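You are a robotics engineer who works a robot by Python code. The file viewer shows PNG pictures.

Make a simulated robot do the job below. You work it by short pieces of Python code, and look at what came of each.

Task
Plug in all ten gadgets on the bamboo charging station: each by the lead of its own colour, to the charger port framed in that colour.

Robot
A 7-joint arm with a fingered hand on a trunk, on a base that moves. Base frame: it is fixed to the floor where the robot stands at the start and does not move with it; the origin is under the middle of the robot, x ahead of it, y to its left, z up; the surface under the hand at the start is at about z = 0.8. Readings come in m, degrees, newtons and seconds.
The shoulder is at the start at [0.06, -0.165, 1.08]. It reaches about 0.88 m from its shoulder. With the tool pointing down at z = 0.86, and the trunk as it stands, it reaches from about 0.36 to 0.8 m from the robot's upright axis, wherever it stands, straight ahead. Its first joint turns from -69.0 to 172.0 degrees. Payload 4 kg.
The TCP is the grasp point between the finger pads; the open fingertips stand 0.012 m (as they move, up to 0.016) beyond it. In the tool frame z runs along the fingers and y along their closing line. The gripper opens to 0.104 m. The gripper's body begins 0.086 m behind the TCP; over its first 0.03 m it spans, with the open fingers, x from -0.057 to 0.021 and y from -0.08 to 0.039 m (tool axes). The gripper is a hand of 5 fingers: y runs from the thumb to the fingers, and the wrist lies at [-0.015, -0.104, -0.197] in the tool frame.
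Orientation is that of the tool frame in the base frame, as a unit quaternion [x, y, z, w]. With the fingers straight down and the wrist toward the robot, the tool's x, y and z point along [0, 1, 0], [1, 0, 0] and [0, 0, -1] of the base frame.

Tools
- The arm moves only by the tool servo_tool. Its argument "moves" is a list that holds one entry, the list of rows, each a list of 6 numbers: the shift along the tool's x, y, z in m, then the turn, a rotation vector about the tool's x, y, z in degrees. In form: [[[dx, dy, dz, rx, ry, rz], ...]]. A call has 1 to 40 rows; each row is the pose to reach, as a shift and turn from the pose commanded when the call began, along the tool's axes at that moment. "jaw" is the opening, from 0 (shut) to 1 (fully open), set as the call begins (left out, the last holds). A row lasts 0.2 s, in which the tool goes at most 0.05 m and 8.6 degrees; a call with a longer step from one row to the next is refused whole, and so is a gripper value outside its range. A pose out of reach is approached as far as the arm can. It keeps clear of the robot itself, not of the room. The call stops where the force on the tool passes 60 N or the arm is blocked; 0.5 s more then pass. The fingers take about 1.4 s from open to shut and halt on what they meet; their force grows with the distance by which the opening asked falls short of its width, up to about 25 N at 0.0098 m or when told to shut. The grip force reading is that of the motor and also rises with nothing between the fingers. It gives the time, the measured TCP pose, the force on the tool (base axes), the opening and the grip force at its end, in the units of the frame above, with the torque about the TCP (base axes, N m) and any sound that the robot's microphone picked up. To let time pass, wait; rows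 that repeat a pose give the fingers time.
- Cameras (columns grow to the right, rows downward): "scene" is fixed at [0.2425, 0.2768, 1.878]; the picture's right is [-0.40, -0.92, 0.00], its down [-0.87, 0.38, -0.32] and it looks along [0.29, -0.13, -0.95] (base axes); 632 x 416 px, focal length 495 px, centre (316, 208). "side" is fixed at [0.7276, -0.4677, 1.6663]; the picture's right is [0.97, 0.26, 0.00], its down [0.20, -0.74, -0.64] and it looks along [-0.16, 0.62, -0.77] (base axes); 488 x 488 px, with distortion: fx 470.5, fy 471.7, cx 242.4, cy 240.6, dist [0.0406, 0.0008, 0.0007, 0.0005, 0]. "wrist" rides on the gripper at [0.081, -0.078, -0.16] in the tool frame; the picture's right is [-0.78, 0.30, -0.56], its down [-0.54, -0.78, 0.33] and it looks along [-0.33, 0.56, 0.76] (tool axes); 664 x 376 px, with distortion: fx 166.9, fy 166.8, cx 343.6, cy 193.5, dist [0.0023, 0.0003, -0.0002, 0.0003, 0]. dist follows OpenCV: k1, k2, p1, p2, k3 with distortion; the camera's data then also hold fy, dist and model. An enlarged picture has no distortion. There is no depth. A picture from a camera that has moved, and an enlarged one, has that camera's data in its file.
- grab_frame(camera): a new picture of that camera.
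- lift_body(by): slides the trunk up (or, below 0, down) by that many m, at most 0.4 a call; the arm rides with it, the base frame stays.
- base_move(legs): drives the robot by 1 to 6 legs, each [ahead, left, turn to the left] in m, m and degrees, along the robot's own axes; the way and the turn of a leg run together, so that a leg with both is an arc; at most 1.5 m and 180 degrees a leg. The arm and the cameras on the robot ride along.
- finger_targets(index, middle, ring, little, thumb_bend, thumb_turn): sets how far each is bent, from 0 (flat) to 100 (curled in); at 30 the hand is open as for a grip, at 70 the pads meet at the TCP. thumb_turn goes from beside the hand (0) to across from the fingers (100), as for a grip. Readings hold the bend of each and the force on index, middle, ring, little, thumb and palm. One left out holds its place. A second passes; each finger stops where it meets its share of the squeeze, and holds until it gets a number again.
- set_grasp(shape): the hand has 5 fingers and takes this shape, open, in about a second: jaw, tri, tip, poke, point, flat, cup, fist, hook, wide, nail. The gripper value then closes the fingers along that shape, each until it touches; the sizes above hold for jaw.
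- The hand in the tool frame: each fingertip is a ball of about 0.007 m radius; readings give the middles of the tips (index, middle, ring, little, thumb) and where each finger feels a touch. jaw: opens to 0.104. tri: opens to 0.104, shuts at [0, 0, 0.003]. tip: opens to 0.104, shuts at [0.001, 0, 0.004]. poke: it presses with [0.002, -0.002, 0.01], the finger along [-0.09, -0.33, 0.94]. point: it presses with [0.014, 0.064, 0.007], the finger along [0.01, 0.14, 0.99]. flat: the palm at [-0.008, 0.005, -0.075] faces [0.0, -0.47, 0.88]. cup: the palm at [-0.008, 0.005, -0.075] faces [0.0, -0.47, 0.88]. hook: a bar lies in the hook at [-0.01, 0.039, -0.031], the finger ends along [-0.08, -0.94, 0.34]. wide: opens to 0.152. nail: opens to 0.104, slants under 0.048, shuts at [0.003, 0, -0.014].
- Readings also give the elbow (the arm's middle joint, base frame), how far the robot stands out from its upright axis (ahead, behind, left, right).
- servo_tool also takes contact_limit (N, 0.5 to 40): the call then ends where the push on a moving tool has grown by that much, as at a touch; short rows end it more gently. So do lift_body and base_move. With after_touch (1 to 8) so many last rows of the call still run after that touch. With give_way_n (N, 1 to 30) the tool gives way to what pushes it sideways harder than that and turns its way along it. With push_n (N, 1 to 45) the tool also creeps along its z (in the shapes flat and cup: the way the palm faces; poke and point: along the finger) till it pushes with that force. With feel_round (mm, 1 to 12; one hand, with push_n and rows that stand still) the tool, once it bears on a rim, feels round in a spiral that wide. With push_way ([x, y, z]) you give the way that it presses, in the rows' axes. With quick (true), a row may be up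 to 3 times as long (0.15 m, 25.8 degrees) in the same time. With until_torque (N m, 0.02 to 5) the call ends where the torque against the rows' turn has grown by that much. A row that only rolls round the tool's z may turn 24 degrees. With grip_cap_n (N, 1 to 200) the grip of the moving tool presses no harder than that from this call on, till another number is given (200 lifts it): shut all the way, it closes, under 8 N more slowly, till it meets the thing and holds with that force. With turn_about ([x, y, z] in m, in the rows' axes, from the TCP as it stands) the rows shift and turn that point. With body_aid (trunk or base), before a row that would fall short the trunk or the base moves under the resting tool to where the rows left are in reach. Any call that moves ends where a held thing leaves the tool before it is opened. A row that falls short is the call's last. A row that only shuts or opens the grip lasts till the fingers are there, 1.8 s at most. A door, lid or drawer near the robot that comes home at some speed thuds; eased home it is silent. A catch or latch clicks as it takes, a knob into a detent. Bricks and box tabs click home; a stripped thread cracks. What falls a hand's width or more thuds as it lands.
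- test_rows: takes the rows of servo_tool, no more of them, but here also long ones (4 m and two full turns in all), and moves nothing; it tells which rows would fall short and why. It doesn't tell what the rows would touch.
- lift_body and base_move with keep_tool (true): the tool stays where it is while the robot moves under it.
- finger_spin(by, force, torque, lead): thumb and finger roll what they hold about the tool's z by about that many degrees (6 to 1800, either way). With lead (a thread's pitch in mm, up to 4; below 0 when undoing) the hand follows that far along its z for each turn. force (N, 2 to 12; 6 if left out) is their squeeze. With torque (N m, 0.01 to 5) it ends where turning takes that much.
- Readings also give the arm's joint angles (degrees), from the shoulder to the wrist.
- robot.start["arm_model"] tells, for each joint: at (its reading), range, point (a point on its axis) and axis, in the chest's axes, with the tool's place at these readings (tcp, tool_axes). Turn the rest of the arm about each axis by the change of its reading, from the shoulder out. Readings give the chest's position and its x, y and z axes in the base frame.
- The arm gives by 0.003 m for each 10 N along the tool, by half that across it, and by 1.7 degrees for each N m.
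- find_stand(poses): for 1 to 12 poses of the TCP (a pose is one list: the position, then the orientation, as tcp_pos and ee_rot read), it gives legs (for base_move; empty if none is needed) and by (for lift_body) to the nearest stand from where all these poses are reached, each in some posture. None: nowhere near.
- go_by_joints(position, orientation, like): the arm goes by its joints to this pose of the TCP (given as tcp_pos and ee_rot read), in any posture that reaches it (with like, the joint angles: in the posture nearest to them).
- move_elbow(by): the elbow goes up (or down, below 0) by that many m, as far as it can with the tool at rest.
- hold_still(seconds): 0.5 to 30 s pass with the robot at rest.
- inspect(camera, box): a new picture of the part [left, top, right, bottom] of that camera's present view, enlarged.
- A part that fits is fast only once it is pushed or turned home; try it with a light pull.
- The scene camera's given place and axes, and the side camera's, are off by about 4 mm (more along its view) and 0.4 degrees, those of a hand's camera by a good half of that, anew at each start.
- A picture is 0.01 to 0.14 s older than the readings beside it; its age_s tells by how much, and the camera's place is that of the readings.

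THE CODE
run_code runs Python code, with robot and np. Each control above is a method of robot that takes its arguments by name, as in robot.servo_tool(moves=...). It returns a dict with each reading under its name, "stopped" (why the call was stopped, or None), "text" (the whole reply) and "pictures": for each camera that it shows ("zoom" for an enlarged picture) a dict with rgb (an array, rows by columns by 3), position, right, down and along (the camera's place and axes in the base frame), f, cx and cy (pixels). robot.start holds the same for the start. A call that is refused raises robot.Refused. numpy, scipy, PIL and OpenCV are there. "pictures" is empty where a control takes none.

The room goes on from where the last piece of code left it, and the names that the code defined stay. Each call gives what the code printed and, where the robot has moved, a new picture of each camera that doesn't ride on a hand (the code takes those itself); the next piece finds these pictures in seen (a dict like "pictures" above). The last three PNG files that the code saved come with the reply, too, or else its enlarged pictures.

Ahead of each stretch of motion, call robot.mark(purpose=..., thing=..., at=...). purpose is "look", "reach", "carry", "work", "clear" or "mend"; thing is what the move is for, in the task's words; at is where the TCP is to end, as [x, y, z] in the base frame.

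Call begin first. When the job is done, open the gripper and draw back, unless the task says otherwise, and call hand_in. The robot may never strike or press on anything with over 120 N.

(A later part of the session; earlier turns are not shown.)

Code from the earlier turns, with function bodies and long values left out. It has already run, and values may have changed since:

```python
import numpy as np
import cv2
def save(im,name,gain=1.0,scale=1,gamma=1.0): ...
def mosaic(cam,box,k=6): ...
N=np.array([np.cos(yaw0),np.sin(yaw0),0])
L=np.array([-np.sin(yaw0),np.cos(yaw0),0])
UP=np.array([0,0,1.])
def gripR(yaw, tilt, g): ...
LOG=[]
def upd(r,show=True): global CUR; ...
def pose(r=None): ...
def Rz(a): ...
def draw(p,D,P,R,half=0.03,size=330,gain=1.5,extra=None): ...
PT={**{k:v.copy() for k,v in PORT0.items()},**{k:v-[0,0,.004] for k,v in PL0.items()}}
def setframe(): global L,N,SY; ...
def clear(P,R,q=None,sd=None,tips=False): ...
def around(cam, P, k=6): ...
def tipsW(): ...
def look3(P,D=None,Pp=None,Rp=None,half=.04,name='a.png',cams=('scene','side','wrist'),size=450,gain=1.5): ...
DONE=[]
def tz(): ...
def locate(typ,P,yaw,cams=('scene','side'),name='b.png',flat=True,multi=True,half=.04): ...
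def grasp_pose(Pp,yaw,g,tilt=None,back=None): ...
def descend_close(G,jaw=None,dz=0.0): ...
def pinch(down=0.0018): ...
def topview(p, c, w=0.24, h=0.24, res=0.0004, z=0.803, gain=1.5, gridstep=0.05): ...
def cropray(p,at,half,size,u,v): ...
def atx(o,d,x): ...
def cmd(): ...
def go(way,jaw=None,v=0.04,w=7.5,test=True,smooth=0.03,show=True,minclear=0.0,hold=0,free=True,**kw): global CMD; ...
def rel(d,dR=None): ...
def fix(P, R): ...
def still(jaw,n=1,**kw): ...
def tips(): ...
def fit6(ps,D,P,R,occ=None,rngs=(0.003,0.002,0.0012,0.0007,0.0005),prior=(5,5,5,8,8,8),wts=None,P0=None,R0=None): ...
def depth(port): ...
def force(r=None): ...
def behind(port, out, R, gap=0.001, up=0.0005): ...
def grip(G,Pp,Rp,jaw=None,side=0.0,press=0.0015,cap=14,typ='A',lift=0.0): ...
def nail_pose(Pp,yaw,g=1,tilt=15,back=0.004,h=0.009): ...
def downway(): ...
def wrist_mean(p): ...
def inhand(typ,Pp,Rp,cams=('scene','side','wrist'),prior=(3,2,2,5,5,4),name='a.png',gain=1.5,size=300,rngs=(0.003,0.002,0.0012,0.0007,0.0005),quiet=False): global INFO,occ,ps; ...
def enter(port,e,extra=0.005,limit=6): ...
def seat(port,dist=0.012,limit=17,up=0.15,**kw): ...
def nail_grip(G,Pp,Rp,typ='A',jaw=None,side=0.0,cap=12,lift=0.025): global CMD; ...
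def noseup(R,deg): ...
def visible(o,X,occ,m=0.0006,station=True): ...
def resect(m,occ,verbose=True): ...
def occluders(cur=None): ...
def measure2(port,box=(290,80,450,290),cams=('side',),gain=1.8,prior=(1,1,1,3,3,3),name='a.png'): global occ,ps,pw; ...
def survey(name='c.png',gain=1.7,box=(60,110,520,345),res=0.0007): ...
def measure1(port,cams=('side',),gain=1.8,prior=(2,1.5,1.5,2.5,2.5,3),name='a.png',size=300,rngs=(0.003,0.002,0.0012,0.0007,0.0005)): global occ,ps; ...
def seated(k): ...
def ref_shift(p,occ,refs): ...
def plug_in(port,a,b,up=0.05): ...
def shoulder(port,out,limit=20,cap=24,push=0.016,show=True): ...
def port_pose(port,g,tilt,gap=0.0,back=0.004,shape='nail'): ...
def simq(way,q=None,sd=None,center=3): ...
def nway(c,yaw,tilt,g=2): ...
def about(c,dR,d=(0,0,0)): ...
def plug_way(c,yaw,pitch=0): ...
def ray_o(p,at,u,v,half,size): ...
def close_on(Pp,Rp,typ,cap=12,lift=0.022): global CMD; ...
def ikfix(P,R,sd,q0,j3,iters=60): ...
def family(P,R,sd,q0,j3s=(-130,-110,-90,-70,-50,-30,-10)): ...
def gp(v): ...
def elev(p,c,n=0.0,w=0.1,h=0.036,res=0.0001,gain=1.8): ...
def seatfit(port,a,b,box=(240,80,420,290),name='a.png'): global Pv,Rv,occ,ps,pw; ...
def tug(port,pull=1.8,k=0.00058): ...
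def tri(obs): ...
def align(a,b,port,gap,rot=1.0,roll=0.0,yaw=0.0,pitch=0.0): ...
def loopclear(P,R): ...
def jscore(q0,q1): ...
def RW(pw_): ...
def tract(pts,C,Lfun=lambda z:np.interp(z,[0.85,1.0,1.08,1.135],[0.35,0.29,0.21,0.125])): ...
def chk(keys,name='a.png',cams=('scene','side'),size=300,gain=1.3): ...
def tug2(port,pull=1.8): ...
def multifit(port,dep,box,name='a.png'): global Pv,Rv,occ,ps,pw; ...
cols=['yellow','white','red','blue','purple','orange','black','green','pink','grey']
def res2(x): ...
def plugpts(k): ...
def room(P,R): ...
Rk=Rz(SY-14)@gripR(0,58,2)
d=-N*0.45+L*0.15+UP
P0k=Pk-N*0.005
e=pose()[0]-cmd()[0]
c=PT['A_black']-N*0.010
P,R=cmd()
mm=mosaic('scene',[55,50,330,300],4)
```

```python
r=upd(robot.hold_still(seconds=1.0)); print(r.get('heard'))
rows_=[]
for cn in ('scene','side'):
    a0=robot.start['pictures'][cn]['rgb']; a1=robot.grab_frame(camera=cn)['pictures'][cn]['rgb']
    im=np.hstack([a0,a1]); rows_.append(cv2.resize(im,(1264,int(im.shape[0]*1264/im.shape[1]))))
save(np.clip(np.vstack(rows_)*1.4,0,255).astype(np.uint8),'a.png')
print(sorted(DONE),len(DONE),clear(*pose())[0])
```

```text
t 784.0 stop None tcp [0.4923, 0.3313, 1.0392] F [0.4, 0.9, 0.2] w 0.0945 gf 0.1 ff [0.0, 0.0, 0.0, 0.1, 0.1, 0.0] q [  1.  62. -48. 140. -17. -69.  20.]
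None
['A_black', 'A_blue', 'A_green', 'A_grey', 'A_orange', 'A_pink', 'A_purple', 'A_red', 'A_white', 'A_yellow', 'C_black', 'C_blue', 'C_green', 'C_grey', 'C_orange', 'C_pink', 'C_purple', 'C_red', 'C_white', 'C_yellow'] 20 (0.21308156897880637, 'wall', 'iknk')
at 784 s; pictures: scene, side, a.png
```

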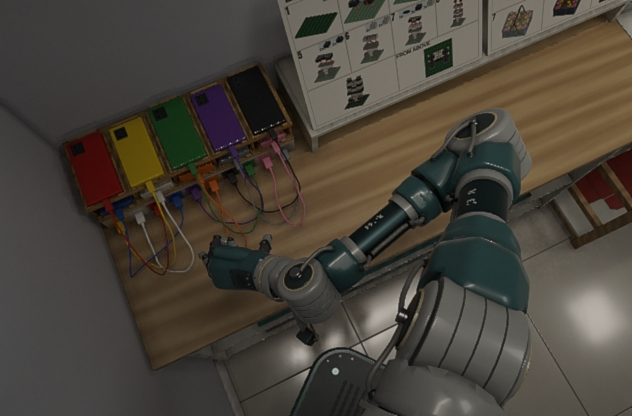

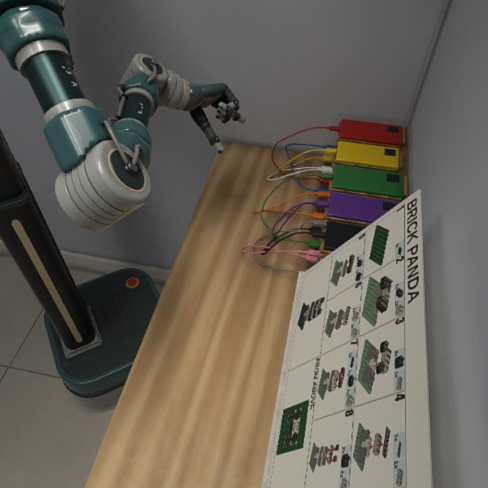

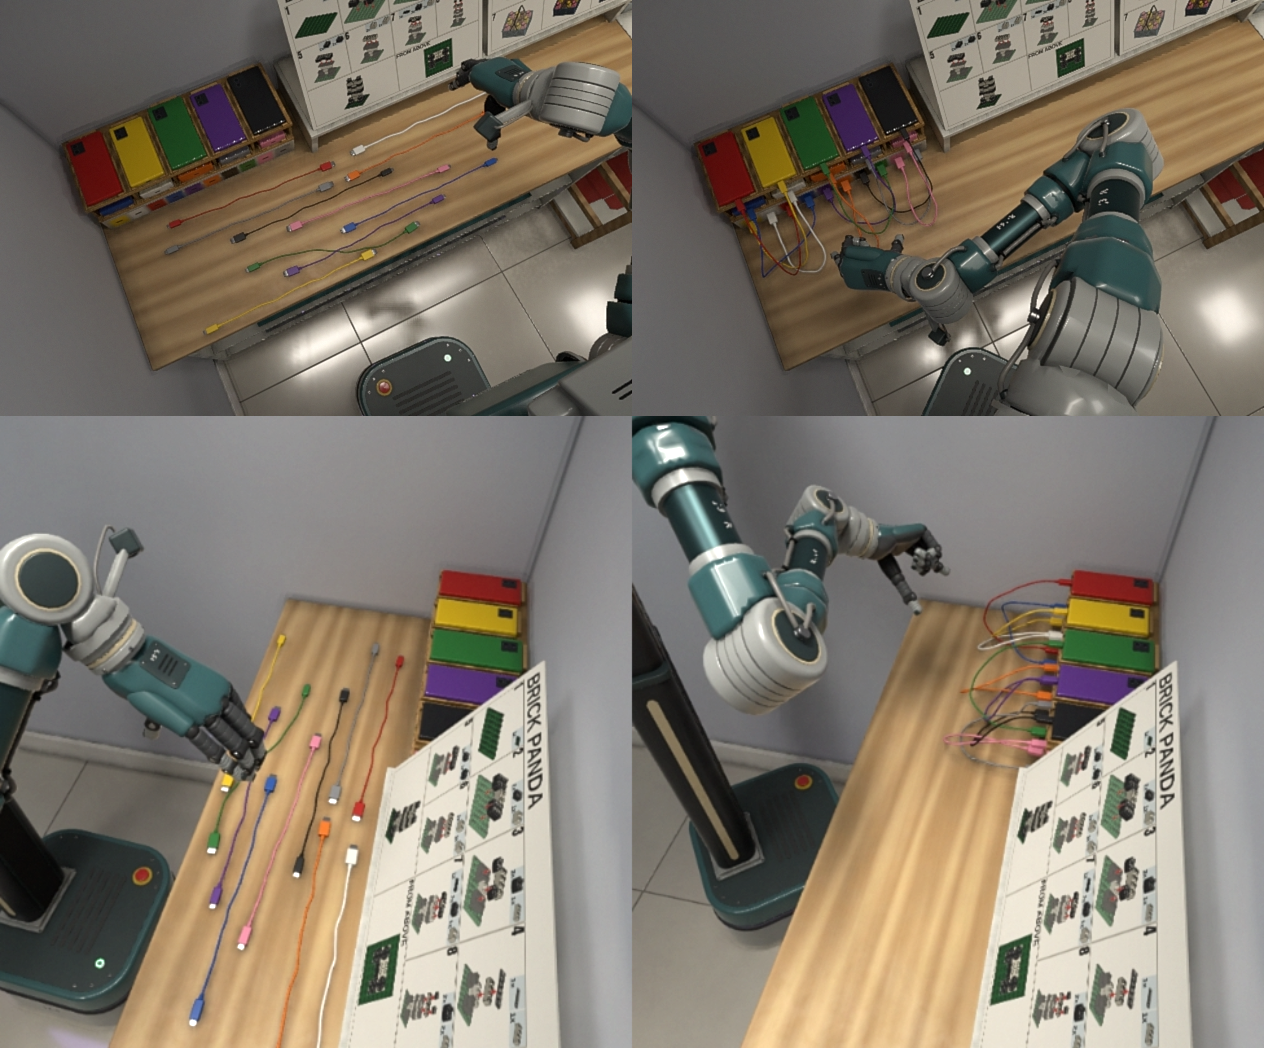

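Request:
hand_in()

```text
Handed in.
```

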